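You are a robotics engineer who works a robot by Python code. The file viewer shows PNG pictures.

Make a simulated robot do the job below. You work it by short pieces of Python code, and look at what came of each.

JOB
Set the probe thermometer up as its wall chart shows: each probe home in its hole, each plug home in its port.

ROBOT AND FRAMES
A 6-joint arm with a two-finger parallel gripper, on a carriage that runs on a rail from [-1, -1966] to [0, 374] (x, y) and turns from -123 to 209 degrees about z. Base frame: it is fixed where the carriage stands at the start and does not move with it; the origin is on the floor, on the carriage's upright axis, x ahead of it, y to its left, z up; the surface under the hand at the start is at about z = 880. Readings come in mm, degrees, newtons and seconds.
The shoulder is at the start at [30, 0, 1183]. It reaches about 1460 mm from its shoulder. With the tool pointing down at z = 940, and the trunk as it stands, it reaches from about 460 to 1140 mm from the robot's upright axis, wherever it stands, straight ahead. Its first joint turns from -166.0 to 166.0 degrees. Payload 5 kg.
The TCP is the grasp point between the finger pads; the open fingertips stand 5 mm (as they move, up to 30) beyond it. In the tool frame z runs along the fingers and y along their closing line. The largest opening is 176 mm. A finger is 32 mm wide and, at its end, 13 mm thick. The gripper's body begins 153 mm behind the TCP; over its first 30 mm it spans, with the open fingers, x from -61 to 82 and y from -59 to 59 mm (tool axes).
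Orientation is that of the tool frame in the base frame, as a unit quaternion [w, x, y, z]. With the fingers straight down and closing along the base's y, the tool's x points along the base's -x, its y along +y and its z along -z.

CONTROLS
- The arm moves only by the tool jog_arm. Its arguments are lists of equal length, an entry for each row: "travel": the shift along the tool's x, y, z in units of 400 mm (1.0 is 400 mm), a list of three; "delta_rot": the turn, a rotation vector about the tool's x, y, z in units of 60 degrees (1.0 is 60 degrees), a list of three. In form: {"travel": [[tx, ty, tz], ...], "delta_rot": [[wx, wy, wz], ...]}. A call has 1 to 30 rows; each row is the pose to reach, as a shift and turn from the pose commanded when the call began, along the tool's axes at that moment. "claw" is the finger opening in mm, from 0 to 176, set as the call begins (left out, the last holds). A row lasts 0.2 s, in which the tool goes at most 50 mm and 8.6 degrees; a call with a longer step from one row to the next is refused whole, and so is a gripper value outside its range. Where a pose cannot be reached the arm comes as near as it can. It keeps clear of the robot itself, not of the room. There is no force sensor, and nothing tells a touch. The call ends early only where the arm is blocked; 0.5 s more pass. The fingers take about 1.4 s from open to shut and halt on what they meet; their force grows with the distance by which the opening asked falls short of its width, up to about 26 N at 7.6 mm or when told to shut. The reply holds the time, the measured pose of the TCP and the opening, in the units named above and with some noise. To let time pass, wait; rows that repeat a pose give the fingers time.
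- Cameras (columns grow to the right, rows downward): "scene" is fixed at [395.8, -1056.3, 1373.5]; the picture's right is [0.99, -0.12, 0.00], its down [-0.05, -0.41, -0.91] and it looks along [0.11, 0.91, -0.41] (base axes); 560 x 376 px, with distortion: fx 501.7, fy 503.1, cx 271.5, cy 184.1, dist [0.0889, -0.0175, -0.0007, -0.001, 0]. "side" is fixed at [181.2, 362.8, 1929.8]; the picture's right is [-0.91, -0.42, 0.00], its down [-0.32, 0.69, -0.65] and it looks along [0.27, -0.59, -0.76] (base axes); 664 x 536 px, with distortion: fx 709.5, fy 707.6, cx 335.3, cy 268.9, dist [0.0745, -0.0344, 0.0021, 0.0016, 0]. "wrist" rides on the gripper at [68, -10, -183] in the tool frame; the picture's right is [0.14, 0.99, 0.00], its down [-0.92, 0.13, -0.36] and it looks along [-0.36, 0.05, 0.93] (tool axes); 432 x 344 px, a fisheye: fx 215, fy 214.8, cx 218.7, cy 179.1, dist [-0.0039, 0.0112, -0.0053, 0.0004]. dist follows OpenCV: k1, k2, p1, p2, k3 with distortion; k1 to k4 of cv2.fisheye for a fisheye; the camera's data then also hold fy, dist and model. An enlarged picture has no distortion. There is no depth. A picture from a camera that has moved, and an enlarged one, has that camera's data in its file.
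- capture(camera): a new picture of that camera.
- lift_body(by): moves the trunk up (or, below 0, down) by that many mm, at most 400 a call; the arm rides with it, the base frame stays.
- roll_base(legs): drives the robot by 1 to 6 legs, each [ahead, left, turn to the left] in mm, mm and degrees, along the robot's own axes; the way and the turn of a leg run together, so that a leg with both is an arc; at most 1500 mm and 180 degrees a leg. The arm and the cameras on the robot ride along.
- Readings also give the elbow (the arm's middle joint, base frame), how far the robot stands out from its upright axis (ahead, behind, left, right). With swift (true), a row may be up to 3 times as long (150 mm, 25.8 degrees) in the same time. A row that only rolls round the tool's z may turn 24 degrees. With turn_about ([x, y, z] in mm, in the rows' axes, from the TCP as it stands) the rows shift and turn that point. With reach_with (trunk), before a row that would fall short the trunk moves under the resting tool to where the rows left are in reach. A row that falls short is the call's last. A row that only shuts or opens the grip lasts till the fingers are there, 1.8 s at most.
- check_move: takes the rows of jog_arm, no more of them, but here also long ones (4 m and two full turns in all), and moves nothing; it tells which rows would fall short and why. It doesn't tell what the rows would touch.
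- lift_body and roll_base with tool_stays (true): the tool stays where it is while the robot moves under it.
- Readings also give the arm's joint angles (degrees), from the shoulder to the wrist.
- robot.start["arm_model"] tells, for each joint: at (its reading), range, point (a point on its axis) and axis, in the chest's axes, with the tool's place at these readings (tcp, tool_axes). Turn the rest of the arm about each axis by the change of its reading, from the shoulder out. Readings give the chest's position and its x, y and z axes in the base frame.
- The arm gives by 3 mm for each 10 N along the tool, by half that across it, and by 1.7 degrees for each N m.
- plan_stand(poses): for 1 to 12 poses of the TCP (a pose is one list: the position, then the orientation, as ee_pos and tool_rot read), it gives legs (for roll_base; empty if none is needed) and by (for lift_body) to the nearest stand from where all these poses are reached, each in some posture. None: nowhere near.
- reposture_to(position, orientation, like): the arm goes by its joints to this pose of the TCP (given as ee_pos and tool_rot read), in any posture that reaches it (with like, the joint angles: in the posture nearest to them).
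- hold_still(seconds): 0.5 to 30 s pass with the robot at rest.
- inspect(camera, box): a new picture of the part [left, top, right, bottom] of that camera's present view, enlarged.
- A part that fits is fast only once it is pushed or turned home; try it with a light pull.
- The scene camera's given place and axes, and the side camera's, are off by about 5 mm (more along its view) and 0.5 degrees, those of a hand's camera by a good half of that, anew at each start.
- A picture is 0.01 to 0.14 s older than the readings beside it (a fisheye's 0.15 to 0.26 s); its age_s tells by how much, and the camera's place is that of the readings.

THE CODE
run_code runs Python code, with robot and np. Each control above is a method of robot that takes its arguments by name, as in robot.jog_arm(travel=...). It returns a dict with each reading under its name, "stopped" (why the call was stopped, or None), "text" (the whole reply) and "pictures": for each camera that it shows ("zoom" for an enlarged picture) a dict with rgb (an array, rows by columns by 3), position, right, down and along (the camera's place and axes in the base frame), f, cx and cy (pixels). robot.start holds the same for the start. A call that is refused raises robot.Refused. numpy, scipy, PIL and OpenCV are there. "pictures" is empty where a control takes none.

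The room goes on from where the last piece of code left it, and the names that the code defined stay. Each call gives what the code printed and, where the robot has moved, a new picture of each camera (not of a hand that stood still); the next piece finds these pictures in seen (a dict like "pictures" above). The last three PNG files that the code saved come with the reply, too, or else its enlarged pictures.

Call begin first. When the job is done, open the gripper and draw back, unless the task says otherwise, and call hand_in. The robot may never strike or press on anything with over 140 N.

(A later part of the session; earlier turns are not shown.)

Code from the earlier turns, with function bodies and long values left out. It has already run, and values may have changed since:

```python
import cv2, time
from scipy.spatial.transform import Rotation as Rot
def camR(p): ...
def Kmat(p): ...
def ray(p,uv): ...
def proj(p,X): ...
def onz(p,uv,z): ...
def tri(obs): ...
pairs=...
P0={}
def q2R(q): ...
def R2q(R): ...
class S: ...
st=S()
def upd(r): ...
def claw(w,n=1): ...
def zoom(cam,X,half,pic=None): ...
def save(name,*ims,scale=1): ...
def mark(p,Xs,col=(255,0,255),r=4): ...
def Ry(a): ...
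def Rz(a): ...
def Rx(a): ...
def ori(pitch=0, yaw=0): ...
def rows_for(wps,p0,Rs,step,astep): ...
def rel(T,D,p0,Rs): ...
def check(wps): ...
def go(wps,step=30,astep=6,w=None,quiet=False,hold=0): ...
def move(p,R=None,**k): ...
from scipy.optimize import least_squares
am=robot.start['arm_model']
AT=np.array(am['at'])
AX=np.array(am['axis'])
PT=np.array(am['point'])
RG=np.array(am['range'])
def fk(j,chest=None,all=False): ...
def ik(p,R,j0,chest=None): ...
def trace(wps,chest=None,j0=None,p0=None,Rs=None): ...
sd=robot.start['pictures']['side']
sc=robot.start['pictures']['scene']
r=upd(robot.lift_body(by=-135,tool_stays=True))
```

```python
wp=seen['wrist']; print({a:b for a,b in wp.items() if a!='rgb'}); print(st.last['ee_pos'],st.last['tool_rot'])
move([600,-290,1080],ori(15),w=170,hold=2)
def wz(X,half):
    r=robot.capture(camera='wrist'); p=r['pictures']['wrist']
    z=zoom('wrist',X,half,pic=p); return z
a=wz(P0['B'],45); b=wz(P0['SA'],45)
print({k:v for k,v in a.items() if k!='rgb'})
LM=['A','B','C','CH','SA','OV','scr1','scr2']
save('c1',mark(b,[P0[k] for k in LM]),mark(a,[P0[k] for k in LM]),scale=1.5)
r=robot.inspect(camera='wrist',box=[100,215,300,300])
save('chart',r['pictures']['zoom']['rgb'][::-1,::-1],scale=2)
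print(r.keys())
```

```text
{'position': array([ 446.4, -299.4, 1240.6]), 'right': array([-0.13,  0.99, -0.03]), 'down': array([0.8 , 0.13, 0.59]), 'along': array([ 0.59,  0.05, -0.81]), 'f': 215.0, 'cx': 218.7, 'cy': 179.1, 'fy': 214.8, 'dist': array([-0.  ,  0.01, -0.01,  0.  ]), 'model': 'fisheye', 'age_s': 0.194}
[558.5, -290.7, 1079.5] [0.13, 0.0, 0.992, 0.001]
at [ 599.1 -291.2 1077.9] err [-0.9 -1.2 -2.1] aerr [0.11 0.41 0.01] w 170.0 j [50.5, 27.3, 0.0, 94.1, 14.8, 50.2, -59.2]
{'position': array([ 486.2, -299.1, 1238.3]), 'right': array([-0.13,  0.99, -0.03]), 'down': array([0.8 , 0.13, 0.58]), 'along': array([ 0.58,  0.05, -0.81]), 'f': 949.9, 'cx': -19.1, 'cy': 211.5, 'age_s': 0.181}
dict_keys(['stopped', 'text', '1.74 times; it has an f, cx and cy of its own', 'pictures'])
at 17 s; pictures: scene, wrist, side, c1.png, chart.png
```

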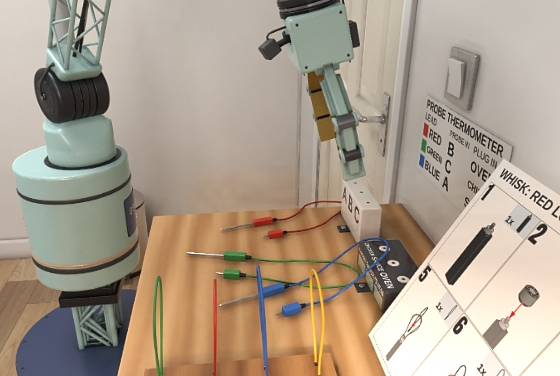

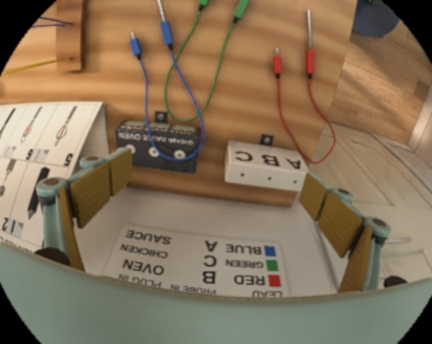

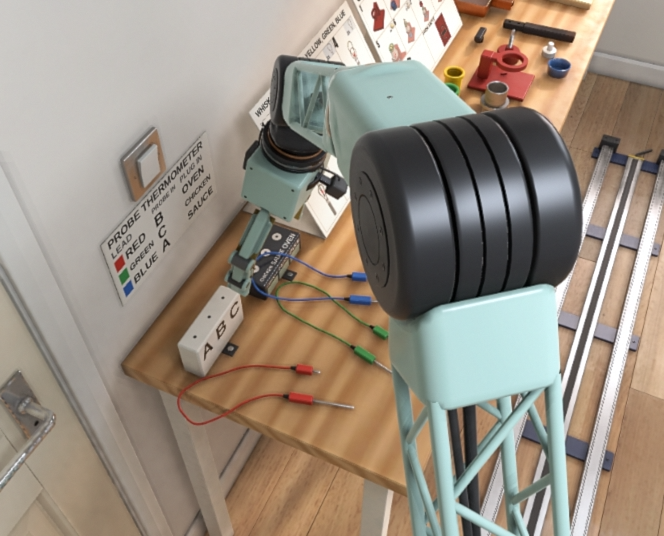

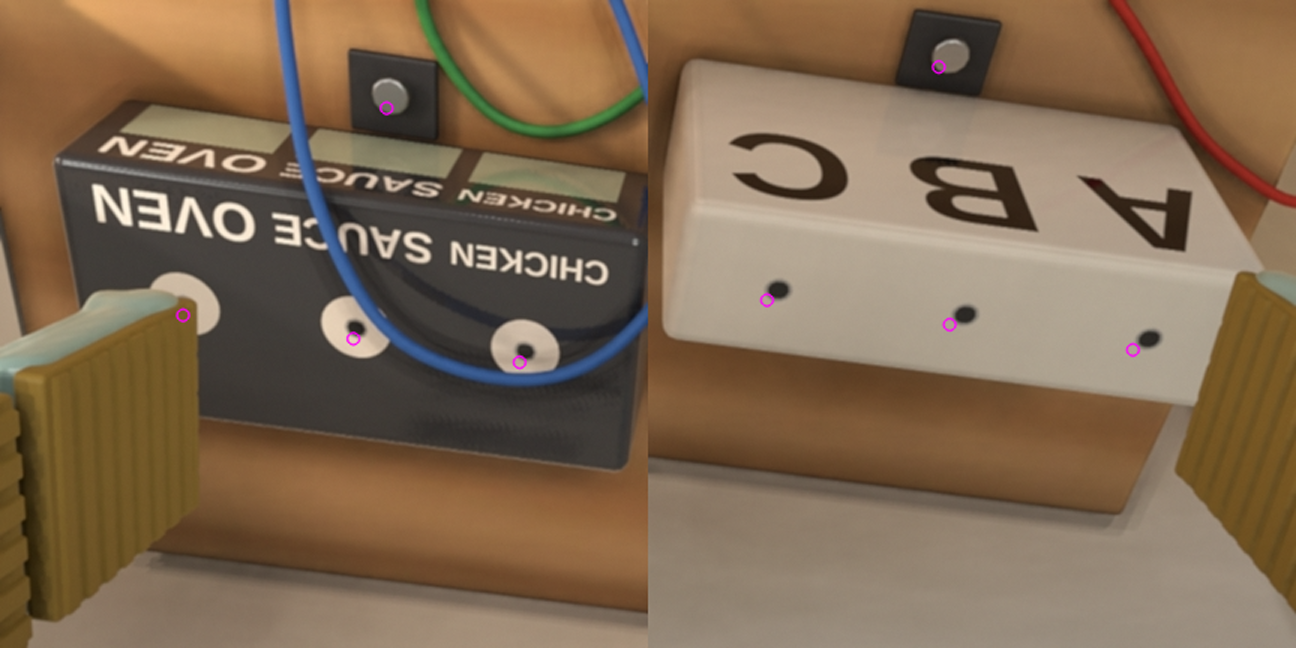

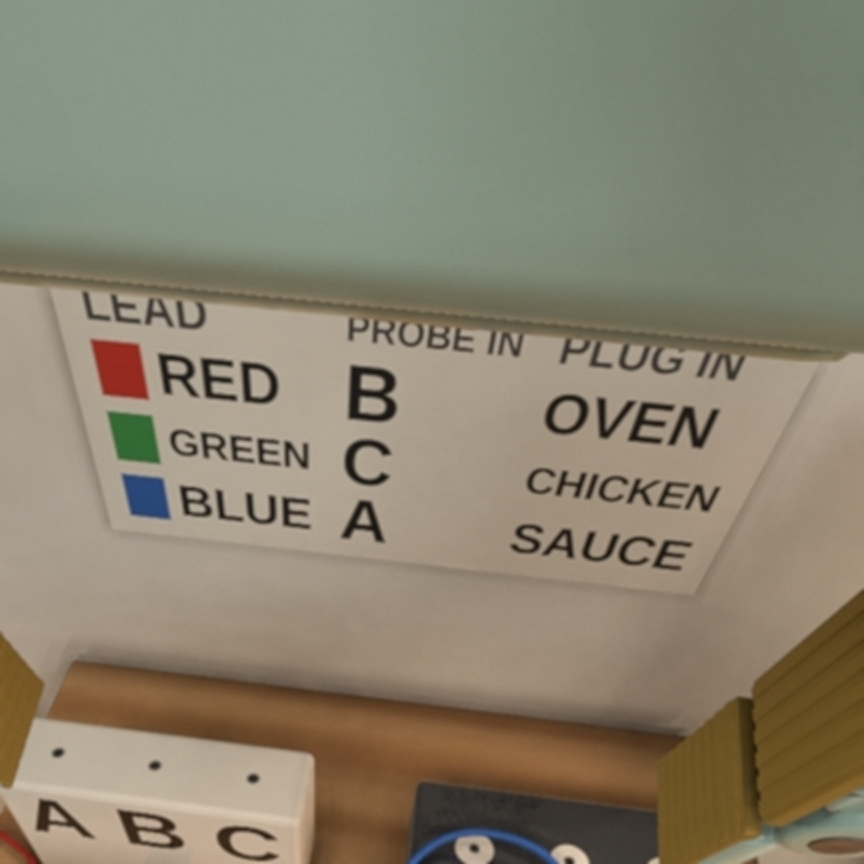

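```python
def blob(p,X,rad_mm=9,size_mm=5):
    im=p['rgb'].astype(np.float32).mean(2); u,v=proj(p,X)[0]
    dist=(np.array(X)-p['position'])@p['along']; s=p['f']/dist
    H,W=im.shape
    if not(8<u<W-8 and 8<v<H-8): return None
    sg=size_mm*s/3.2
    dog=cv2.GaussianBlur(im,(0,0),sg*2)-cv2.GaussianBlur(im,(0,0),sg*0.8)
    yy,xx=np.mgrid[:H,:W]; m=(xx-u)**2+(yy-v)**2<(rad_mm*s)**2
    d=np.where(m,dog,-1e9); y,x=np.unravel_index(d.argmax(),d.shape)
    loc=(xx-x)**2+(yy-y)**2<(size_mm*s*0.95)**2
    lo=im[loc].min(); hi=np.percentile(im[loc],85)
    wgt=np.clip(((lo+hi)/2-im)/(hi-lo+1e-6)*4+0.5,0,1)*loc
    return np.array([(wgt*xx).sum(),(wgt*yy).sum()])/wgt.sum(), hi-lo
CAL=[]
def calshot():
    upd(robot.hold_still(seconds=0.5))
    r=robot.capture(camera='wrist'); p=r['pictures']['wrist']
    a=zoom('wrist',P0['B'],55,pic=p); b=zoom('wrist',P0['SA'],55,pic=p)
    CAL.append(dict(a=a,b=b,full=p,p=st.mp.copy(),R=st.mR.copy()))
poses=[([600,-290,1080],ori(15)),([640,-210,1050],ori(0)),([640,-370,1050],ori(0)),([620,-300,1060],ori(25,25)),([620,-300,1060],ori(25,-25)),([610,-380,1040],ori(45)),([610,-200,1050],ori(45)),([590,-290,1060],ori(62))]
check(poses)
for i,(p,R) in enumerate(poses):
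    move(p,R,w=170 if i==0 else 130); calshot()
ims=[]
for c in CAL:
    c['obs']={}
    row=[]
    for key,names in (('b',['CH','SA','OV']),('a',['A','B','C'])):
        im=c[key]['rgb'].copy()
        for n in names:
            o=blob(c[key],P0[n]+[-3,2,0],rad_mm=5)
            if o is not None:
                c['obs'][n]=(key,o[0],o[1]); cv2.circle(im,tuple(np.round(o[0]).astype(int)),9,(255,0,255),1)
        row.append(im)
    ims.append(np.concatenate(row,1))
save('cal1',np.concatenate(ims[:4],0)); save('cal2',np.concatenate(ims[4:],0))
```

```text
every row is in reach
at [ 599.  -290.9 1077.7] err [-1.  -0.9 -2.3] aerr [0.11 0.07 0.01] w 170.0 j [50.6, 27.2, 0.0, 94.3, 15.1, 50.0, -59.5]
at [ 637.4 -208.5 1049.8] err [-2.6  1.5 -0.2] aerr [-0.34  0.23  0.11] w 130.0 j [39.6, 30.2, 0.0, 91.0, -0.6, 58.7, -39.5]
at [ 640.6 -370.4 1050.3] err [ 0.6 -0.4  0.3] aerr [ 0.34 -0.    0.46] w 130.0 j [47.7, 40.1, 0.0, 72.0, 0.2, 68.3, -48.0]
at [ 620.  -300.8 1059. ] err [ 0.  -0.8 -1. ] aerr [-0.2  -0.13  0.03] w 130.0 j [55.0, 32.0, 0.0, 90.7, 30.1, 56.4, -96.9]
at [ 620.2 -300.  1060. ] err [0.2 0.  0. ] aerr [0.07 0.02 0.16] w 130.0 j [49.4, 24.9, 0.0, 103.7, 20.6, 30.0, -40.5]
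at [ 609.8 -379.1 1039.2] err [-0.2  0.9 -0.8] aerr [ 0.09 -0.18 -0.21] w 130.0 j [63.1, 33.0, 0.0, 101.2, 65.9, 43.8, -112.2]
at [ 608.6 -200.4 1049.1] err [-1.4 -0.4 -0.9] aerr [-0.34  0.08 -0.39] w 130.0 j [55.3, 22.0, 0.0, 121.2, 80.5, 35.7, -123.7]
at [ 589.  -290.7 1058.9] err [-1.  -0.7 -1.1] aerr [ 0.1  -0.1   0.06] w 130.0 j [65.8, 29.7, 0.0, 118.6, 94.3, 53.9, -143.5]
at 33 s; pictures: scene, wrist, side, cal1.png, cal2.png
```

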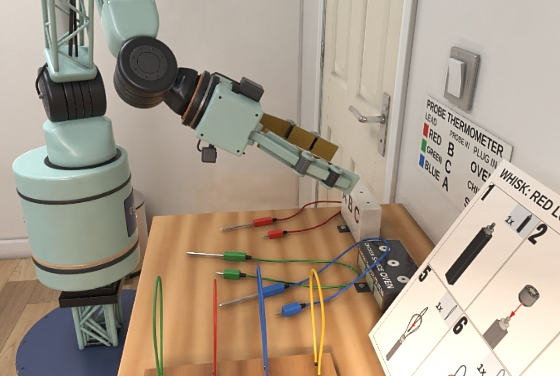

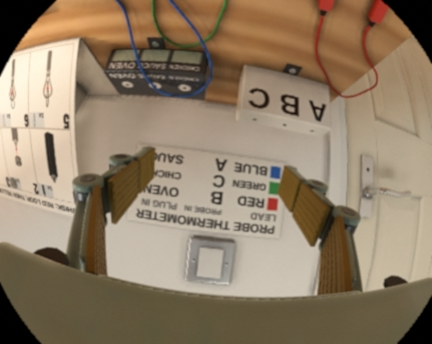

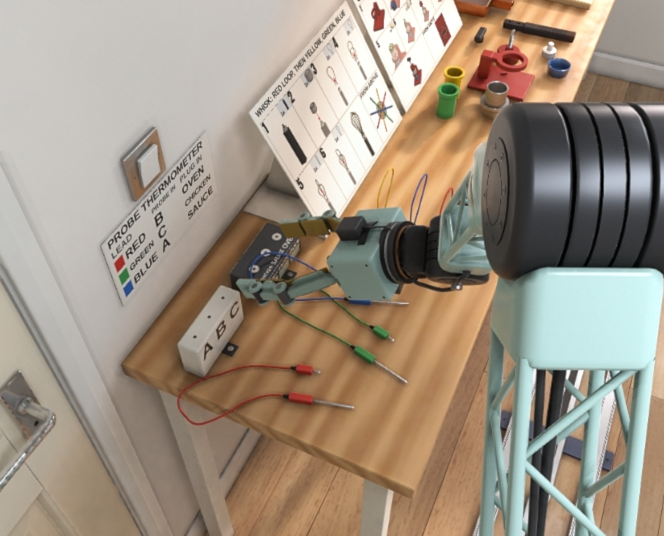

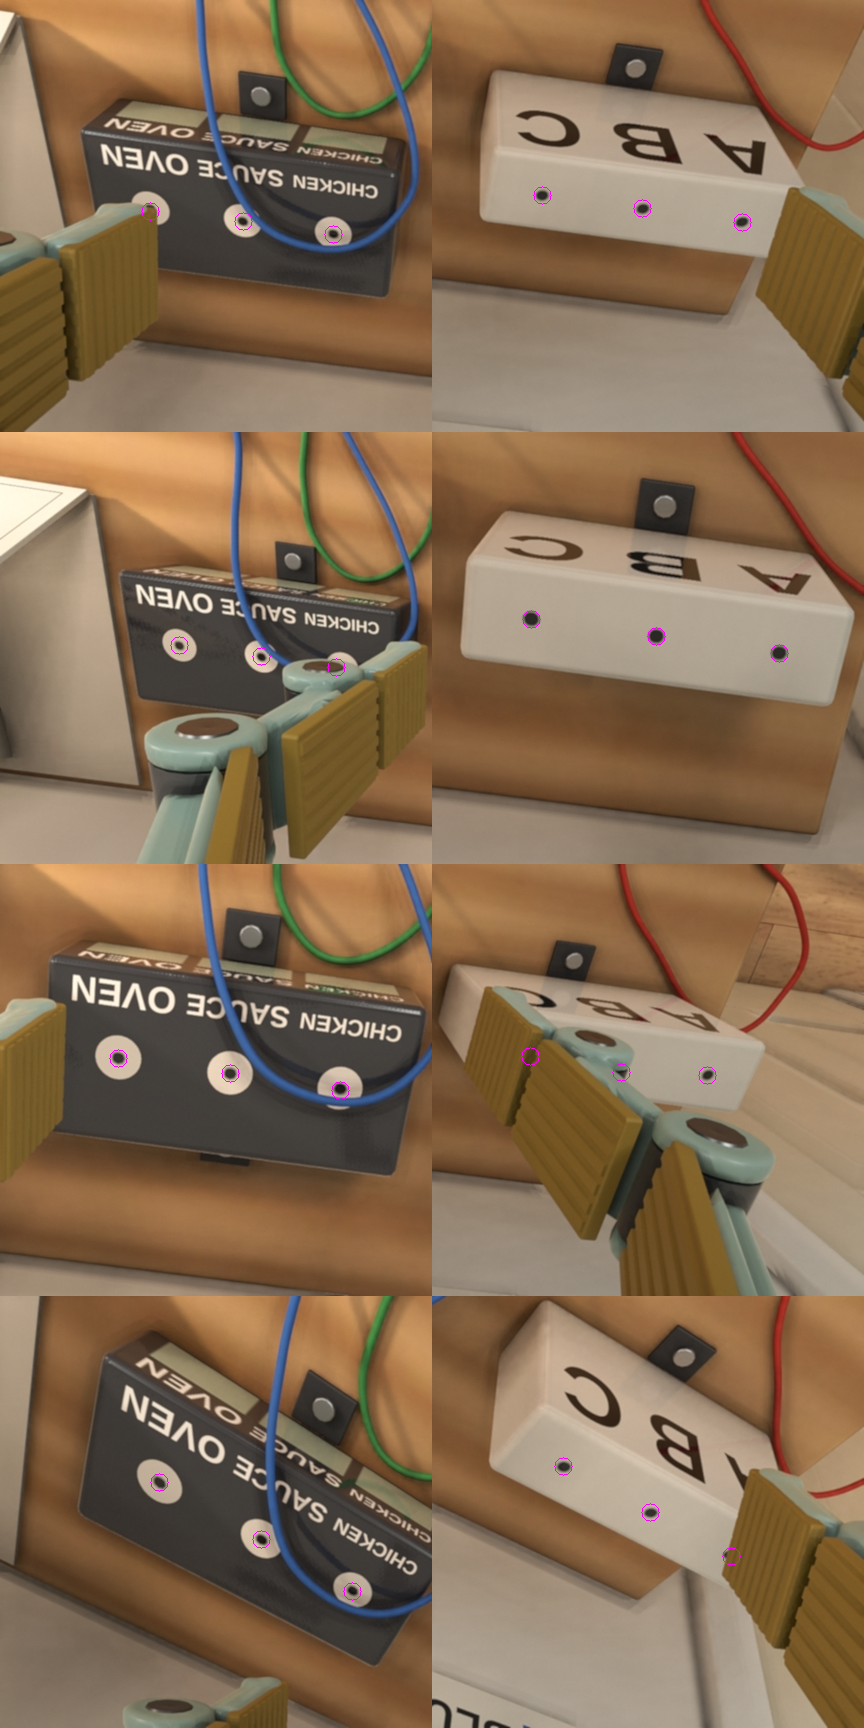

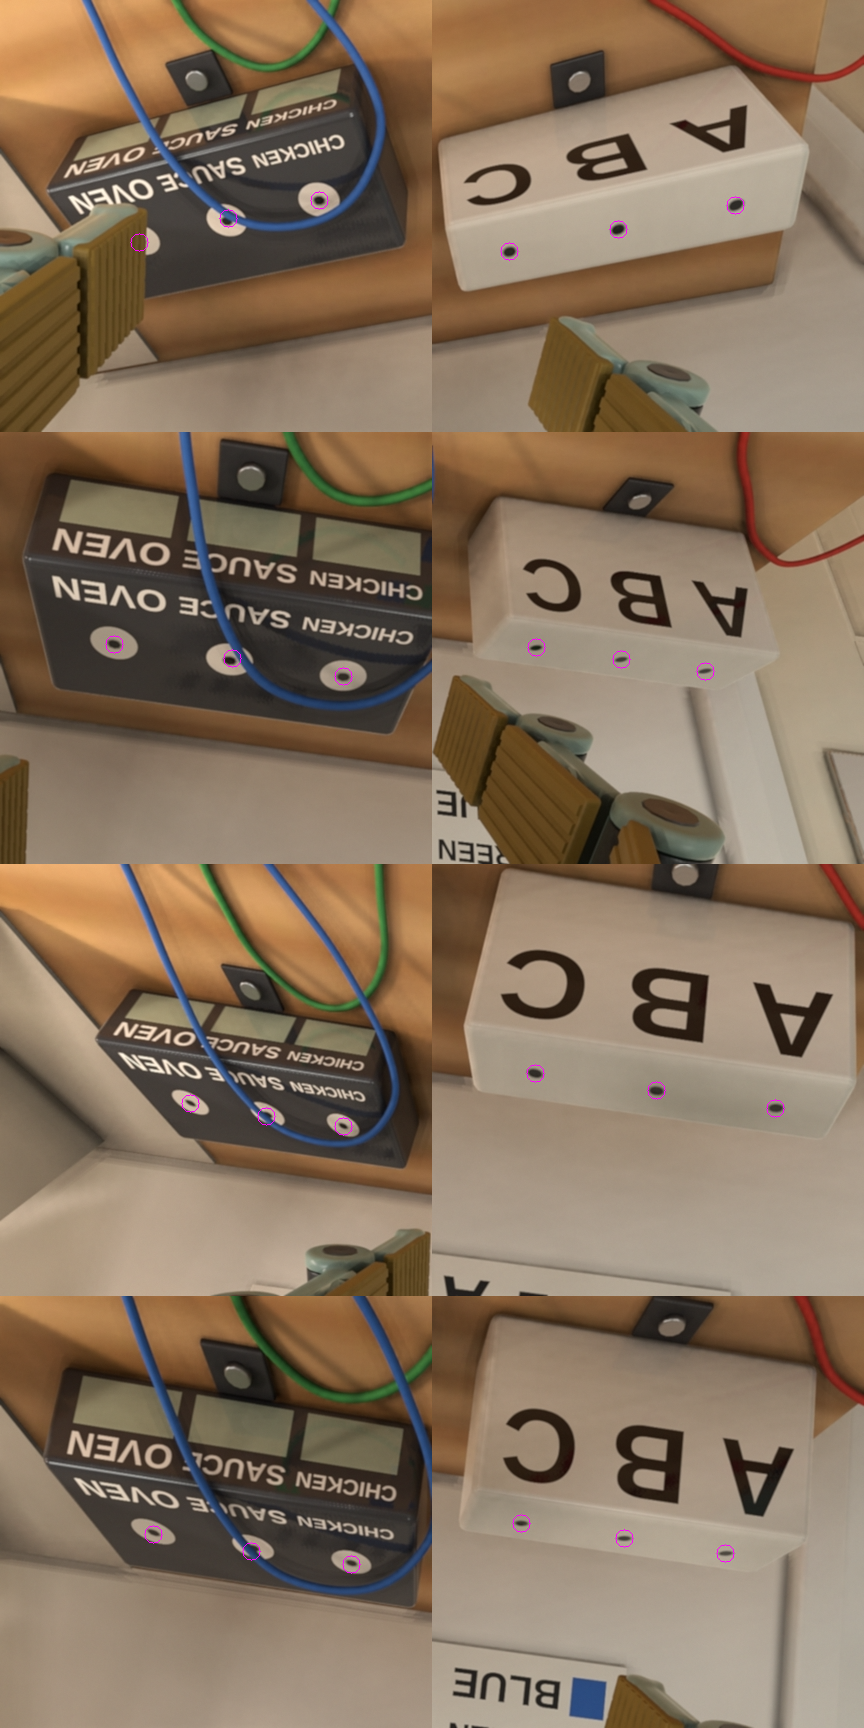

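```python
bad={0:['OV'],1:['CH'],2:['C','B'],3:['A'],4:['OV','SA'],5:['SA'],6:['SA'],7:['SA']}
DEL={'wrist':np.zeros(6),'scene':np.zeros(6),'side':np.zeros(6)}
def corr(p,d):
    q=dict(p); R=camR(p); U,_,Vt=np.linalg.svd(R); R=U@Vt
    q['position']=np.array(p['position'])+R.T@d[:3]
    R2=Rot.from_rotvec(np.radians(d[3:])).as_matrix()@R
    q['right'],q['down'],q['along']=R2; return q
HN=['A','B','C','CH','SA','OV']
OBS=[]
for i,c in enumerate(CAL):
    for n,(key,uv,ct) in c['obs'].items():
        if n not in bad[i]: OBS.append(('wrist',i,c[key],n,uv))
def fit1():
    def f(x,ret=False):
        d=x[:6]; L=dict(zip(HN,x[6:24].reshape(6,3))); dv=x[24:].reshape(-1,6); r=[]
        for cam,i,p,n,uv in OBS: r.append((proj(corr(p,d+dv[i]),L[n])[0]-uv)/0.4)
        if ret: return np.array(r)*0.4
        return np.r_[np.ravel(r),d[:3]/3,d[3:]/0.3,(dv/[0.3,0.3,0.3,0.05,0.05,0.05]).ravel()]
    s=least_squares(f,np.r_[np.zeros(6),np.ravel([P0[n] for n in HN]),np.zeros(6*len(CAL))])
    cov=np.linalg.inv(s.jac.T@s.jac)
    print(s.x[:6],np.sqrt(np.diag(cov))[:9]); print(s.x[6:24].reshape(6,3)); print(s.x[24:].reshape(-1,6)); print(f(s.x,True).std(0),s.cost*2,len(s.fun)-len(s.x))
    return s.x
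x=fit1(); DEL['wrist']=x[:6]; L=dict(zip(HN,x[6:24].reshape(6,3)))
for c in CAL: print(c['R'].T@(c['a']['position']-c['p']), c['a']['position']-c['b']['position'], c['a']['position']-c['full']['position'])
```

```text
[-0.83 -0.83 -0.81 -0.14 -0.34 -0.13] [0.77 0.73 0.66 0.15 0.07 0.09 0.46 0.76 0.51]
[[ 668.95 -155.48  961.88]
 [ 668.9  -200.39  961.72]
 [ 668.72 -245.28  961.65]
 [ 668.35 -349.72  926.89]
 [ 667.67 -394.35  927.28]
 [ 667.62 -439.13  927.11]]
[[-0.07  0.16  0.29  0.03  0.01 -0.01]
 [-0.1   0.04  0.28  0.01 -0.02 -0.01]
 [ 0.08 -0.14 -0.17 -0.02 -0.03 -0.03]
 [ 0.04  0.26 -0.55  0.02 -0.    0.02]
 [ 0.16 -0.3  -0.09 -0.04 -0.04  0.03]
 [-0.37  0.14  0.52  0.04  0.07  0.05]
 [-0.06 -0.29 -0.22 -0.05  0.02  0.03]
 [ 0.33  0.13 -0.07  0.01 -0.02 -0.07]]
[0.18 0.17] 42.88274926840941 58
[  68.57   -8.05 -184.52] [0. 0. 0.] [0. 0. 0.]
[  70.22   -8.38 -184.86] [0. 0. 0.] [0. 0. 0.]
[  69.99   -7.02 -182.66] [0. 0. 0.] [0. 0. 0.]
[  68.42   -8.87 -182.08] [0. 0. 0.] [0. 0. 0.]
[  68.24   -9.53 -183.42] [0. 0. 0.] [0. 0. 0.]
[  67.62   -7.64 -184.31] [0. 0. 0.] [0. 0. 0.]
[  65.8    -9.1  -184.11] [0. 0. 0.] [0. 0. 0.]
[  67.17   -9.7  -182.91] [0. 0. 0.] [0. 0. 0.]
at 33 s; pictures: none, as the robot has not moved
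```

```python
for c,(p,R) in zip(CAL,poses):
    Rc=camR(c['a'])
    print(R.T@(c['a']['position']-p), np.degrees(Rot.from_matrix((Rc@R)).as_rotvec()), np.degrees(Rot.from_matrix((Rc@c['R'])).as_rotvec()), Rc@(c['p']-c['a']['position']), Rc@(p-c['a']['position']))
for i in range(6):
    r=upd(robot.hold_still(seconds=0.5)); q=robot.capture(camera='wrist')['pictures']['wrist']
    print(r['ee_pos'],r['tool_rot'],q['position'],np.array2string(q['along'],precision=4),r['joint angles'])
```

```text
[  70.01   -9.4  -182.64] [ 17.46  15.   -81.04] [ 17.42  15.13 -81.  ] [ -1.58  -2.26 196.98] [ -0.82   0.1  195.82]
[  70.6   -8.6 -184.9] [ 17.28  15.06 -80.79] [ 17.33  15.22 -81.11] [ -1.04  -0.78 197.93] [ -1.35  -0.03 198.12]
[  69.2   -8.  -182.8] [ 17.41  15.04 -80.8 ] [ 17.47  15.17 -81.01] [ -2.79  -0.63 195.7 ] [ -2.04  -0.91 195.59]
[  69.38   -9.54 -181.31] [ 17.67  15.37 -81.05] [ 17.62  15.29 -81.03] [ -0.78  -2.22 194.71] [ -0.15  -1.25 194.37]
[  68.08   -9.93 -183.24] [ 17.49  15.13 -80.86] [ 17.46  15.24 -81.12] [  0.14  -2.29 195.93] [  0.1   -2.21 195.73]
[  68.52   -6.3  -183.78] [ 17.46  15.4  -81.29] [ 17.45  15.34 -81.04] [ -1.41  -3.64 196.43] [ -2.61  -2.88 196.2 ]
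[  67.1    -9.9  -184.63] [ 17.4   15.09 -81.05] [ 17.46  15.15 -81.04] [ -0.18  -4.68 195.68] [  0.39  -3.29 196.67]
[  69.15  -10.   -183.52] [ 17.52  15.39 -81.11] [ 17.51  15.24 -81.03] [  0.34  -3.21 195.06] [  0.72  -1.89 196.35]
[588.6, -290.5, 1058.9] [0.516, 0.001, 0.857, 0.0] [ 395.5 -299.9 1085.1] [ 0.9918  0.0486 -0.118 ] [65.8, 29.7, 0.0, 118.8, 94.6, 53.9, -143.8]
[588.6, -290.5, 1058.9] [0.516, 0.001, 0.857, 0.0] [ 395.5 -299.9 1085.1] [ 0.9918  0.0487 -0.1181] [65.8, 29.7, 0.0, 118.8, 94.6, 53.9, -143.8]
[588.6, -290.5, 1058.9] [0.516, 0.001, 0.857, 0.0] [ 395.5 -299.9 1085.1] [ 0.9918  0.0487 -0.1181] [65.8, 29.7, 0.0, 118.8, 94.6, 53.9, -143.8]
[588.6, -290.5, 1058.9] [0.516, 0.001, 0.857, 0.0] [ 395.5 -299.9 1085.1] [ 0.9918  0.0487 -0.1181] [65.8, 29.7, 0.0, 118.8, 94.6, 53.9, -143.8]
[588.6, -290.5, 1058.9] [0.516, 0.001, 0.857, 0.0] [ 395.5 -299.9 1085.1] [ 0.9918  0.0487 -0.1181] [65.8, 29.7, 0.0, 118.8, 94.6, 53.9, -143.8]
[588.6, -290.5, 1058.9] [0.516, 0.001, 0.857, 0.0] [ 395.5 -299.9 1085.1] [ 0.9918  0.0487 -0.1181] [65.8, 29.7, 0.0, 118.8, 94.6, 53.9, -143.8]
at 36 s; pictures: scene, wrist, side
```

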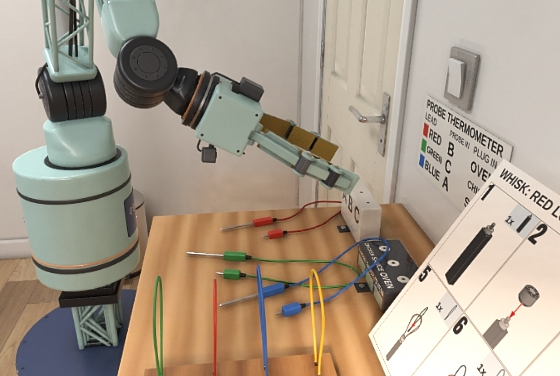

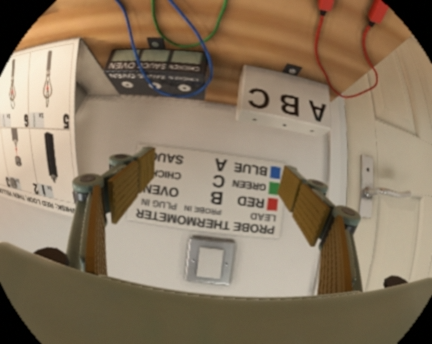

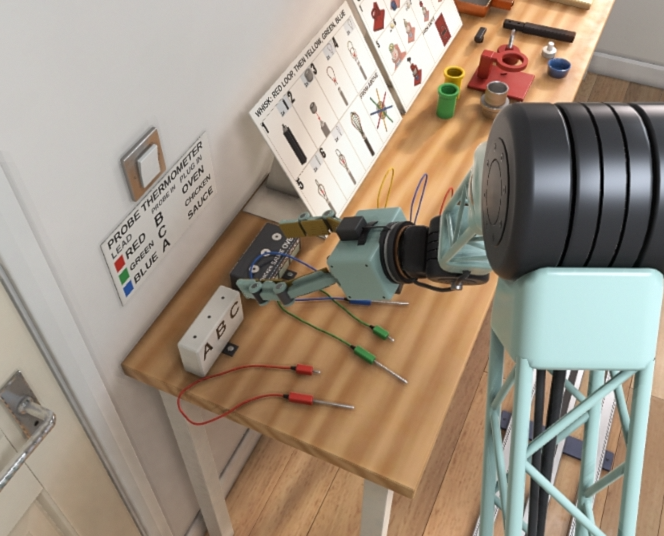

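```python
# tool pose from the wrist camera
_Rs=Rot.from_matrix([camR(corr(c['a'],DEL['wrist']))@c['R'] for c in CAL]).mean().as_matrix()   # tool axes in cam frame
_ts=np.mean([camR(corr(c['a'],DEL['wrist']))@((c['p']+p)/2-corr(c['a'],DEL['wrist'])['position']) for c,(p,R) in zip(CAL,poses)],0)
print(_ts)
def toolpose(pc):  # pc corrected wrist picture
    Rc=camR(pc); return pc['position']+Rc.T@_ts, Rc.T@_Rs
def cap(cam):
    p=robot.capture(camera=cam)['pictures'][cam]; q=corr(p,DEL[cam]); q['raw']=p; q['cam']=cam; return q
def zm(cam,X,half,pic=None):
    if pic is None: pic=cap(cam) if cam=='wrist' else corr(robot.start['pictures'][cam],DEL[cam])
    p=zoom(cam,X,half,pic=pic); q=corr(p,DEL[cam]); q['raw']=p; q['cam']=cam; return q
def true_pose():
    return toolpose(cap('wrist'))
VIEW=[]
PARTS=['bp','bpr','gp','gpr','rp','rpr']
def mid(n): return (P0[n+'_tip']+P0[n+'_tail'])/2
go([([540,-290,1080],ori(20))],w=170)
for p,R in [([430,-420,1010],ori(-20)),([430,-190,1010],ori(-20)),([440,-310,1000],ori(10))]:
    move(p,R); upd(robot.hold_still(seconds=0.5)); f=cap('wrist')
    v={n:zm('wrist',mid(n),50,pic=f) for n in PARTS}; v['full']=f; VIEW.append(v)
for i,v in enumerate(VIEW):
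    ims=[v[n]['rgb'] for n in PARTS]
    save(f'v{i}',np.concatenate([np.concatenate(ims[:3],1),np.concatenate(ims[3:],1)],0))
```

```text
[ -1.15  -0.67 196.89]
at [ 538.9 -290.2 1080.6] err [-1.1 -0.2  0.6] aerr [0.09 0.08 0.13] w 170.1 j [56.1, 23.4, 0.0, 101.9, 23.2, 45.8, -71.3]
at [ 429.7 -421.2 1009.3] err [-0.3 -1.2 -0.7] aerr [ 0.32 -0.19 -0.17] w 170.1 j [54.6, 40.2, 0.0, 79.5, -16.5, 73.1, -47.8]
at [ 427.9 -189.6 1011.6] err [-2.1  0.4  1.6] aerr [-0.54 -0.08  0.21] w 170.1 j [43.4, 26.4, 0.0, 106.6, -15.8, 62.3, -34.3]
at [ 438.7 -311.6  999.3] err [-1.3 -1.6 -0.7] aerr [0.44 0.13 0.27] w 170.1 j [60.1, 26.4, 0.0, 106.1, 12.7, 43.8, -69.2]
at 45 s; pictures: scene, wrist, side, v0.png, v1.png, v2.png
```

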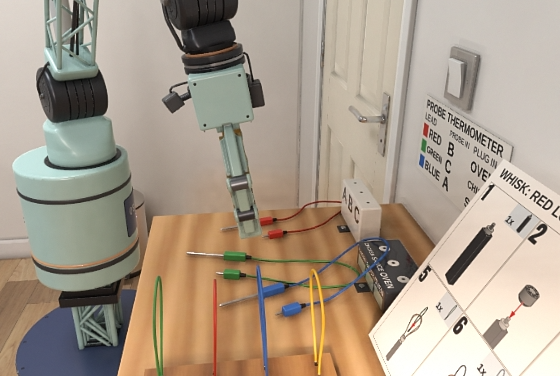

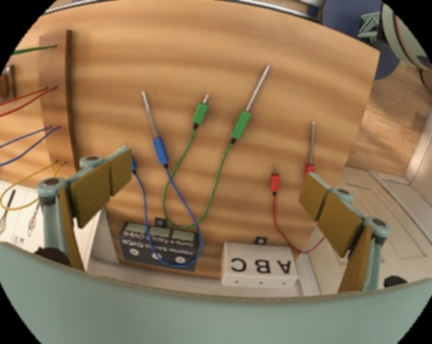

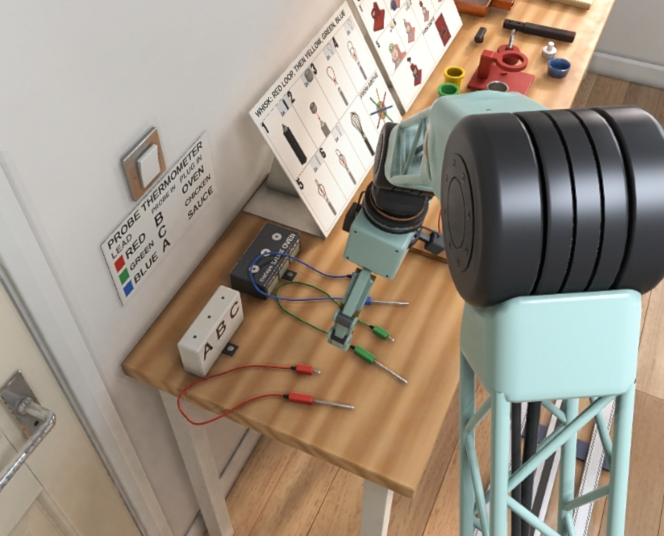

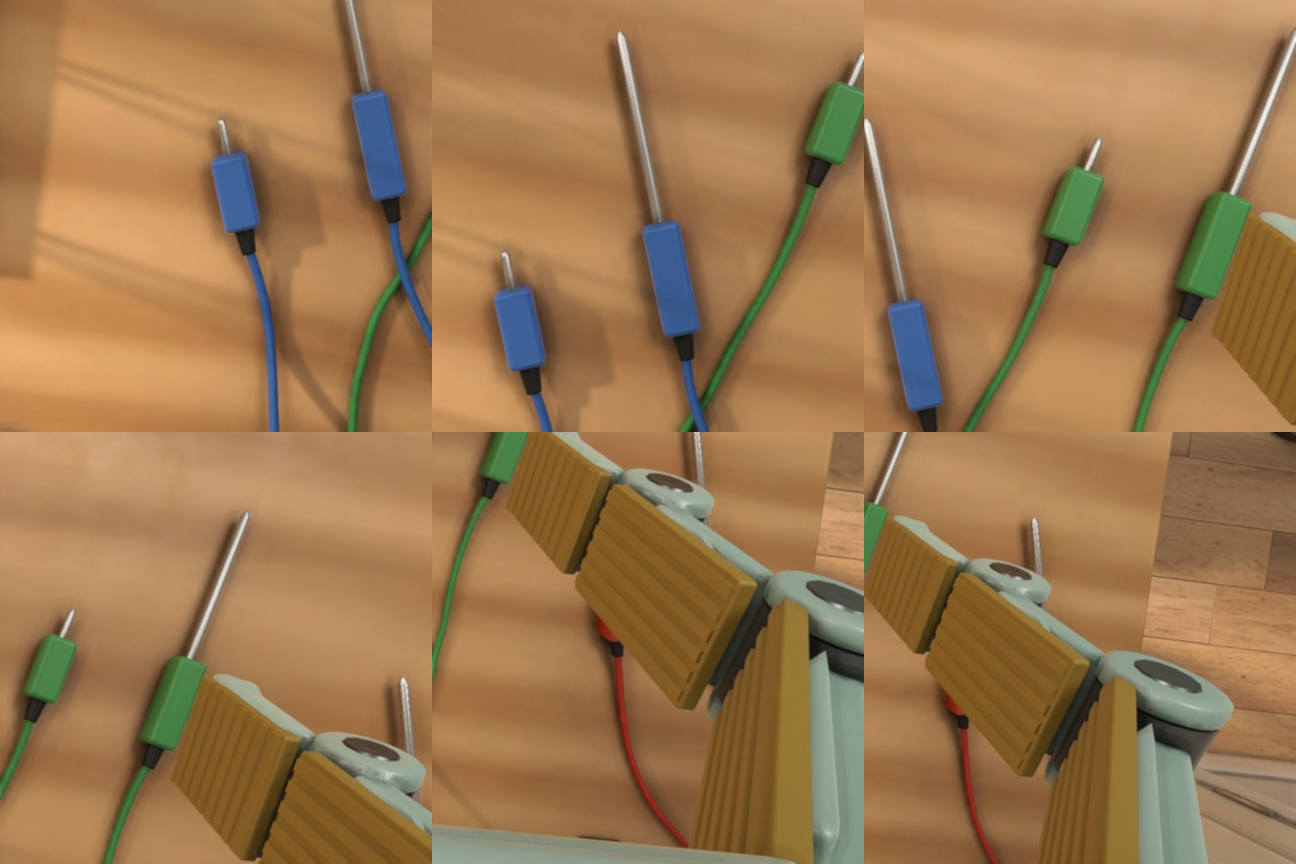

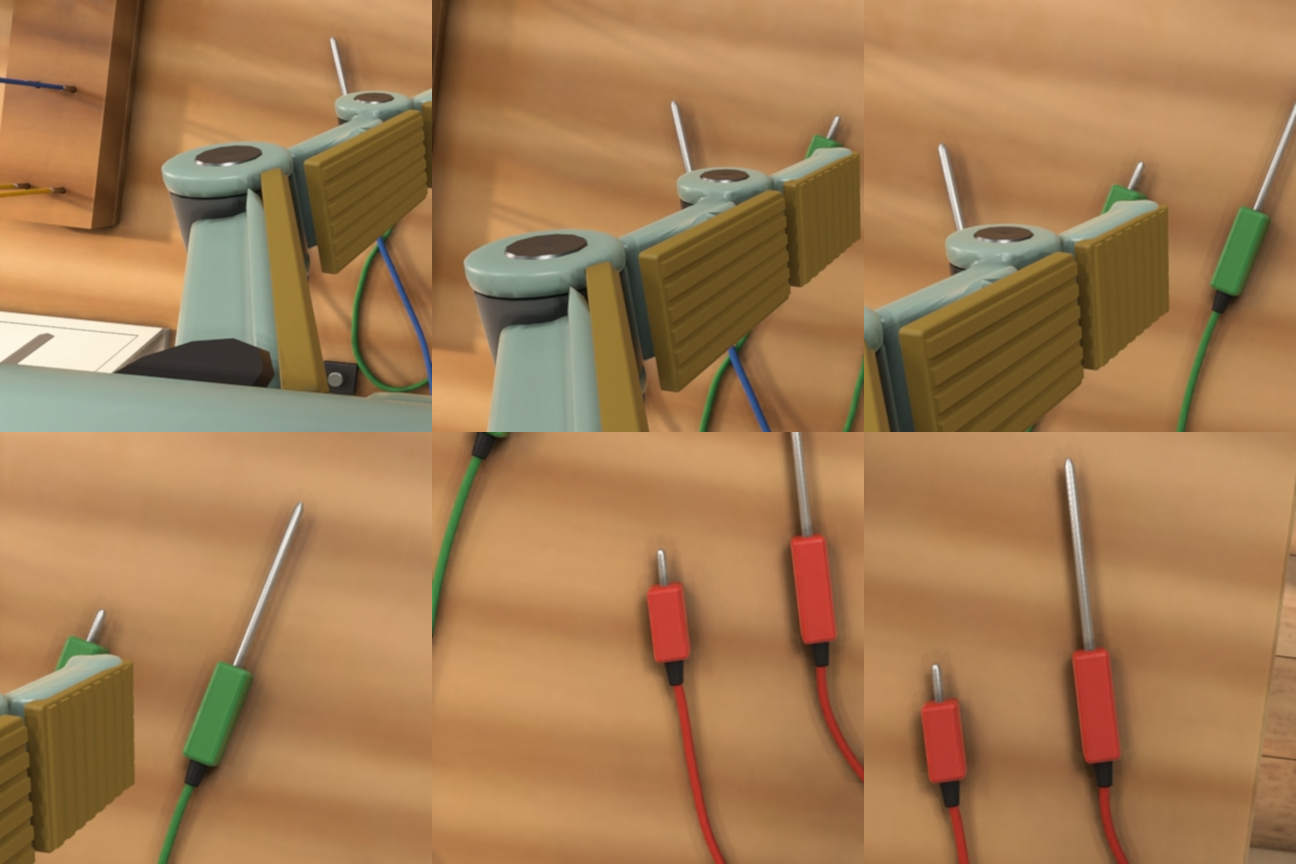

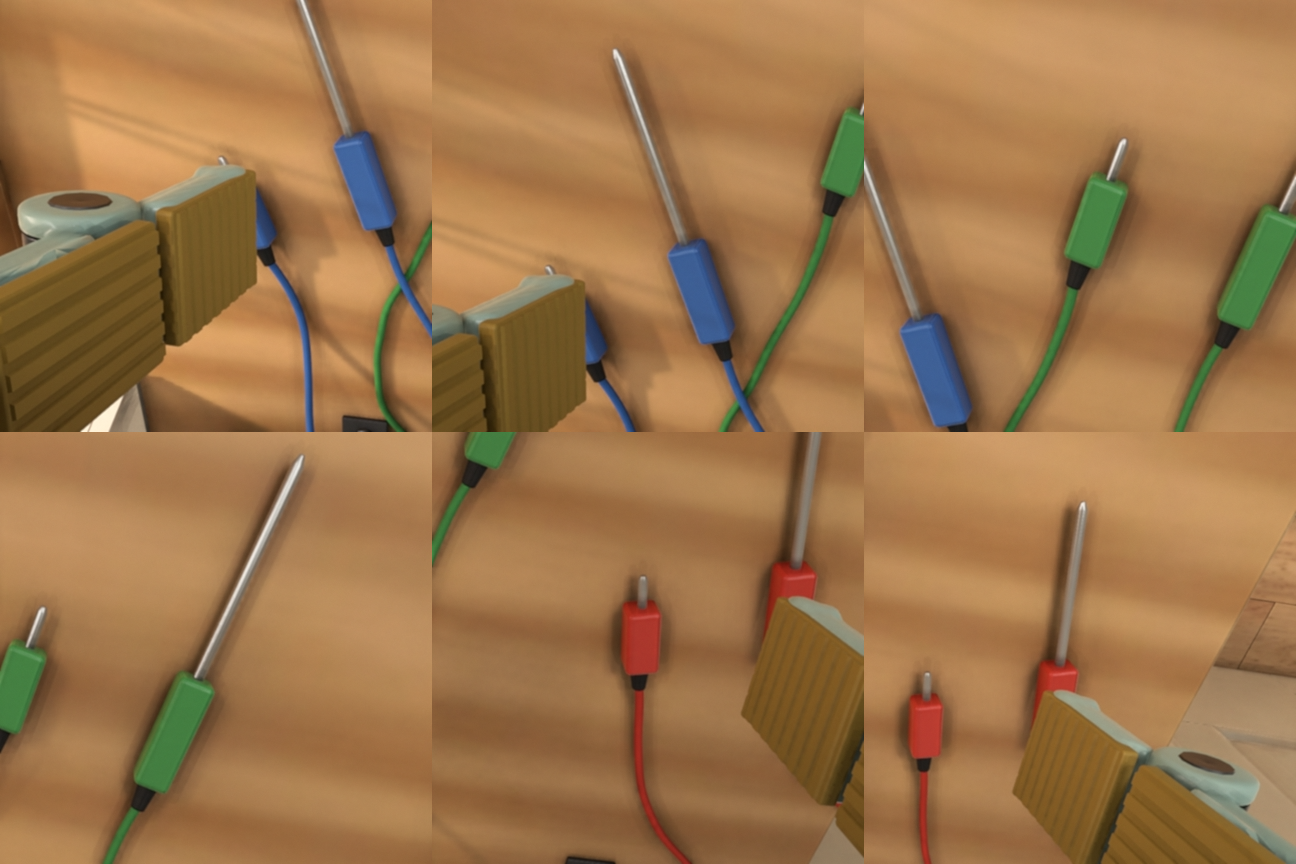

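```python
man={0:dict(bp_tip=(221,120),bp_tail=(250,254),bpr_tip=(188,32),bpr_tail=(255,359),gp_tip=(234,138),gp_tail=(187,266),gpr_tip=(246,79),gpr_tail=(148,335),rp_tail=(185,224),rpr_tip=(170,85)),
1:dict(bpr_tip=(241,101),gp_tip=(277,162),gpr_tip=(300,70),gpr_tail=(192,353),rp_tip=(228,117),rp_tail=(245,253),rpr_tip=(205,26),rpr_tail=(241,355)),
2:dict(bp_tip=(222,156),bp_tail=(270,264),bpr_tip=(183,49),bpr_tail=(295,360),gp_tip=(260,138),gp_tail=(210,288),gpr_tip=(302,23),gpr_tail=(139,377),rp_tip=(211,143),rp_tail=(207,257),rpr_tip=(219,70))}
OB=[(c,i,p,n,uv,0.4) for c,i,p,n,uv in OBS]
for i,d in man.items():
    for n,uv in d.items(): OB.append(('wrist',8+i,VIEW[i][n.split('_')[0]]['raw'],n,np.array(uv,float),1.0))
for n,((pa,ua),(pb,ub)) in pairs.items():
    if n.startswith('scr'): continue
    if n in HN:
        ua2=blob(pa,onz(pa,ua,P0[n][2]),3)[0]; ub2=blob(pb,onz(pb,ub,P0[n][2]),3)[0]; print(n,ua2-ua,ub2-ub)
        if np.abs(ua2-ua).max()<1.6: ua=ua2
        if np.abs(ub2-ub).max()<1.6: ub=ub2
    sg=0.5 if n in HN else 1.0
    OB.append(('side',None,pa,n,np.array(ua,float),sg)); OB.append(('scene',None,pb,n,np.array(ub,float),sg))
NM=sorted({o[3] for o in OB})
def fit2():
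    nv=max(o[1] or 0 for o in OB)+1; nl=len(NM)
    def f(x,ret=False):
        D=dict(wrist=x[:6],side=x[6:12],scene=x[12:18]); Lm=dict(zip(NM,x[18:18+3*nl].reshape(-1,3))); dv=x[18+3*nl:].reshape(-1,6); r=[]
        cache={}
        for cam,i,p,n,uv,sg in OB:
            if id(p) not in cache: cache[id(p)]=corr(p,D[cam]+(dv[i] if i is not None else 0))
            r.append((proj(cache[id(p)],Lm[n])[0]-uv)/(1 if ret else sg))
        if ret: return np.array(r)
        return np.r_[np.ravel(r),x[:3]/3,x[3:6]/0.3,x[6:9]/5,x[9:12]/.5,x[12:15]/5,x[15:18]/.5,(dv/[0.3,0.3,0.3,0.05,0.05,0.05]).ravel()]
    s=least_squares(f,np.r_[np.zeros(18),np.ravel([P0[n] for n in NM]),np.zeros(6*nv)])
    print(s.x[:18].reshape(3,6),s.cost*2,len(s.fun)-len(s.x)); res=f(s.x,True)
    for c in ('wrist','side','scene'): print(c,res[[o[0]==c for o in OB]].std(0))
    return s.x,dict(zip(NM,s.x[18:18+3*nl].reshape(-1,3)))
x,L=fit2(); DEL=dict(wrist=x[:6],side=x[6:12],scene=x[12:18])
for n in NM: print(n,L[n])
for n in PARTS:
    d=L[n+'_tip']-L[n+'_tail']; print(n,np.linalg.norm(d),np.degrees(np.arctan2(-d[1],-d[0])))
_Rs=Rot.from_matrix([camR(corr(c['a'],DEL['wrist']))@c['R'] for c in CAL]).mean().as_matrix()
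_ts=np.mean([camR(corr(c['a'],DEL['wrist']))@((c['p']+p)/2-corr(c['a'],DEL['wrist'])['position']) for c,(p,R) in zip(CAL,poses)],0)
# body corners of red probe / plug, view 1
v=corr(VIEW[1]['rpr']['raw'],DEL['wrist'])
for uv in [(209,219),(245,217),(254,328),(221,331),(77-18,270),(95,268),(102,347),(66,350)]: print(onz(v,uv,893))
```

```text
A [-0.34 -0.07] [-0.44  0.01]
B [-0.77 -0.26] [-0.45 -0.51]
C [-0.5  -0.49] [ 0.17 -0.19]
CH [-1.24 -0.3 ] [0.43 0.13]
SA [0.44 1.38] [-0.02 -0.45]
OV [-0.59 -0.7 ] [ 0.14 -1.22]
[[-0.52 -0.94 -0.81 -0.13 -0.34 -0.06]
 [-0.32  0.4   2.06  0.15 -0.21  0.07]
 [-2.31 -0.63 -2.6  -0.09  0.34 -0.02]] 97.17491921015252 152
wrist [0.31 0.37]
side [0.62 0.71]
scene [0.51 0.29]
A [ 668.83 -155.24  961.73]
B [ 668.79 -200.16  961.63]
C [ 668.65 -245.04  961.6 ]
CH [ 668.63 -349.57  926.66]
OV [ 667.9  -439.04  927.02]
SA [ 667.98 -394.25  926.78]
bp_tail [ 518.46 -435.55  888.08]
bp_tip [ 469.47 -452.11  888.66]
bpr_tail [ 500.43 -382.83  888.12]
bpr_tip [ 387.08 -421.58  888.76]
gp_tail [ 432.91 -345.57  888.62]
gp_tip [ 382.78 -334.01  888.29]
gpr_tail [ 446.35 -291.25  888.09]
gpr_tip [ 330.38 -263.25  888.43]
rp_tail [ 522.97 -207.83  887.8 ]
rp_tip [ 472.1  -220.84  888.61]
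rpr_tail [ 509.3  -153.98  887.82]
rpr_tip [ 392.9  -182.94  888.66]
bp 51.71558294992625 18.678955142351953
bpr 119.7974778233339 18.873034853421068
gp 51.44334345663135 -12.985831151067748
gpr 119.29954676018589 -13.571408119259221
rp 52.51186714093137 14.342921596938083
rpr 119.94600246232275 13.970160051389646
[ 460.93 -172.29  893.  ]
[ 458.64 -159.61  893.  ]
[ 497.75 -151.17  893.  ]
[ 500.19 -162.81  893.  ]
[ 485.35 -222.63  893.  ]
[ 483.13 -210.16  893.  ]
[ 510.76 -204.14  893.  ]
[ 513.27 -216.61  893.  ]
at 45 s; pictures: none, as the robot has not moved
```

```python
move([500,-300,1000],ori(0),w=36,hold=3); upd(robot.hold_still(seconds=0.5))
FG={}
for w in (36,14):
    claw(w); upd(robot.hold_still(seconds=0.5)); print(st.last['gripper_width'])
    f=cap('wrist'); tp,tR=toolpose(f); X=tp+tR@[0,0,20]
    FG[w]=(zm('wrist',X,36,pic=f),zm('scene',X,47),zm('side',X,56),tp,tR)
    a,b,c=FG[w][:3]
    save(f'f{w}',a,b,c)
print(tp,st.p,st.mp)
```

```text
at [ 499.4 -300.9 1001. ] err [-0.6 -0.9  1. ] aerr [-0.11 -0.11 -0.11] w 36.5 j [51.9, 30.0, 0.0, 98.4, 0.0, 51.5, -51.8]
36.5
14.2
[ 500.61 -302.   1000.69] [ 500. -300. 1000.] [ 499.9 -300.9 1001. ]
at 49 s; pictures: scene, wrist, side, f36.png, f14.png
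```

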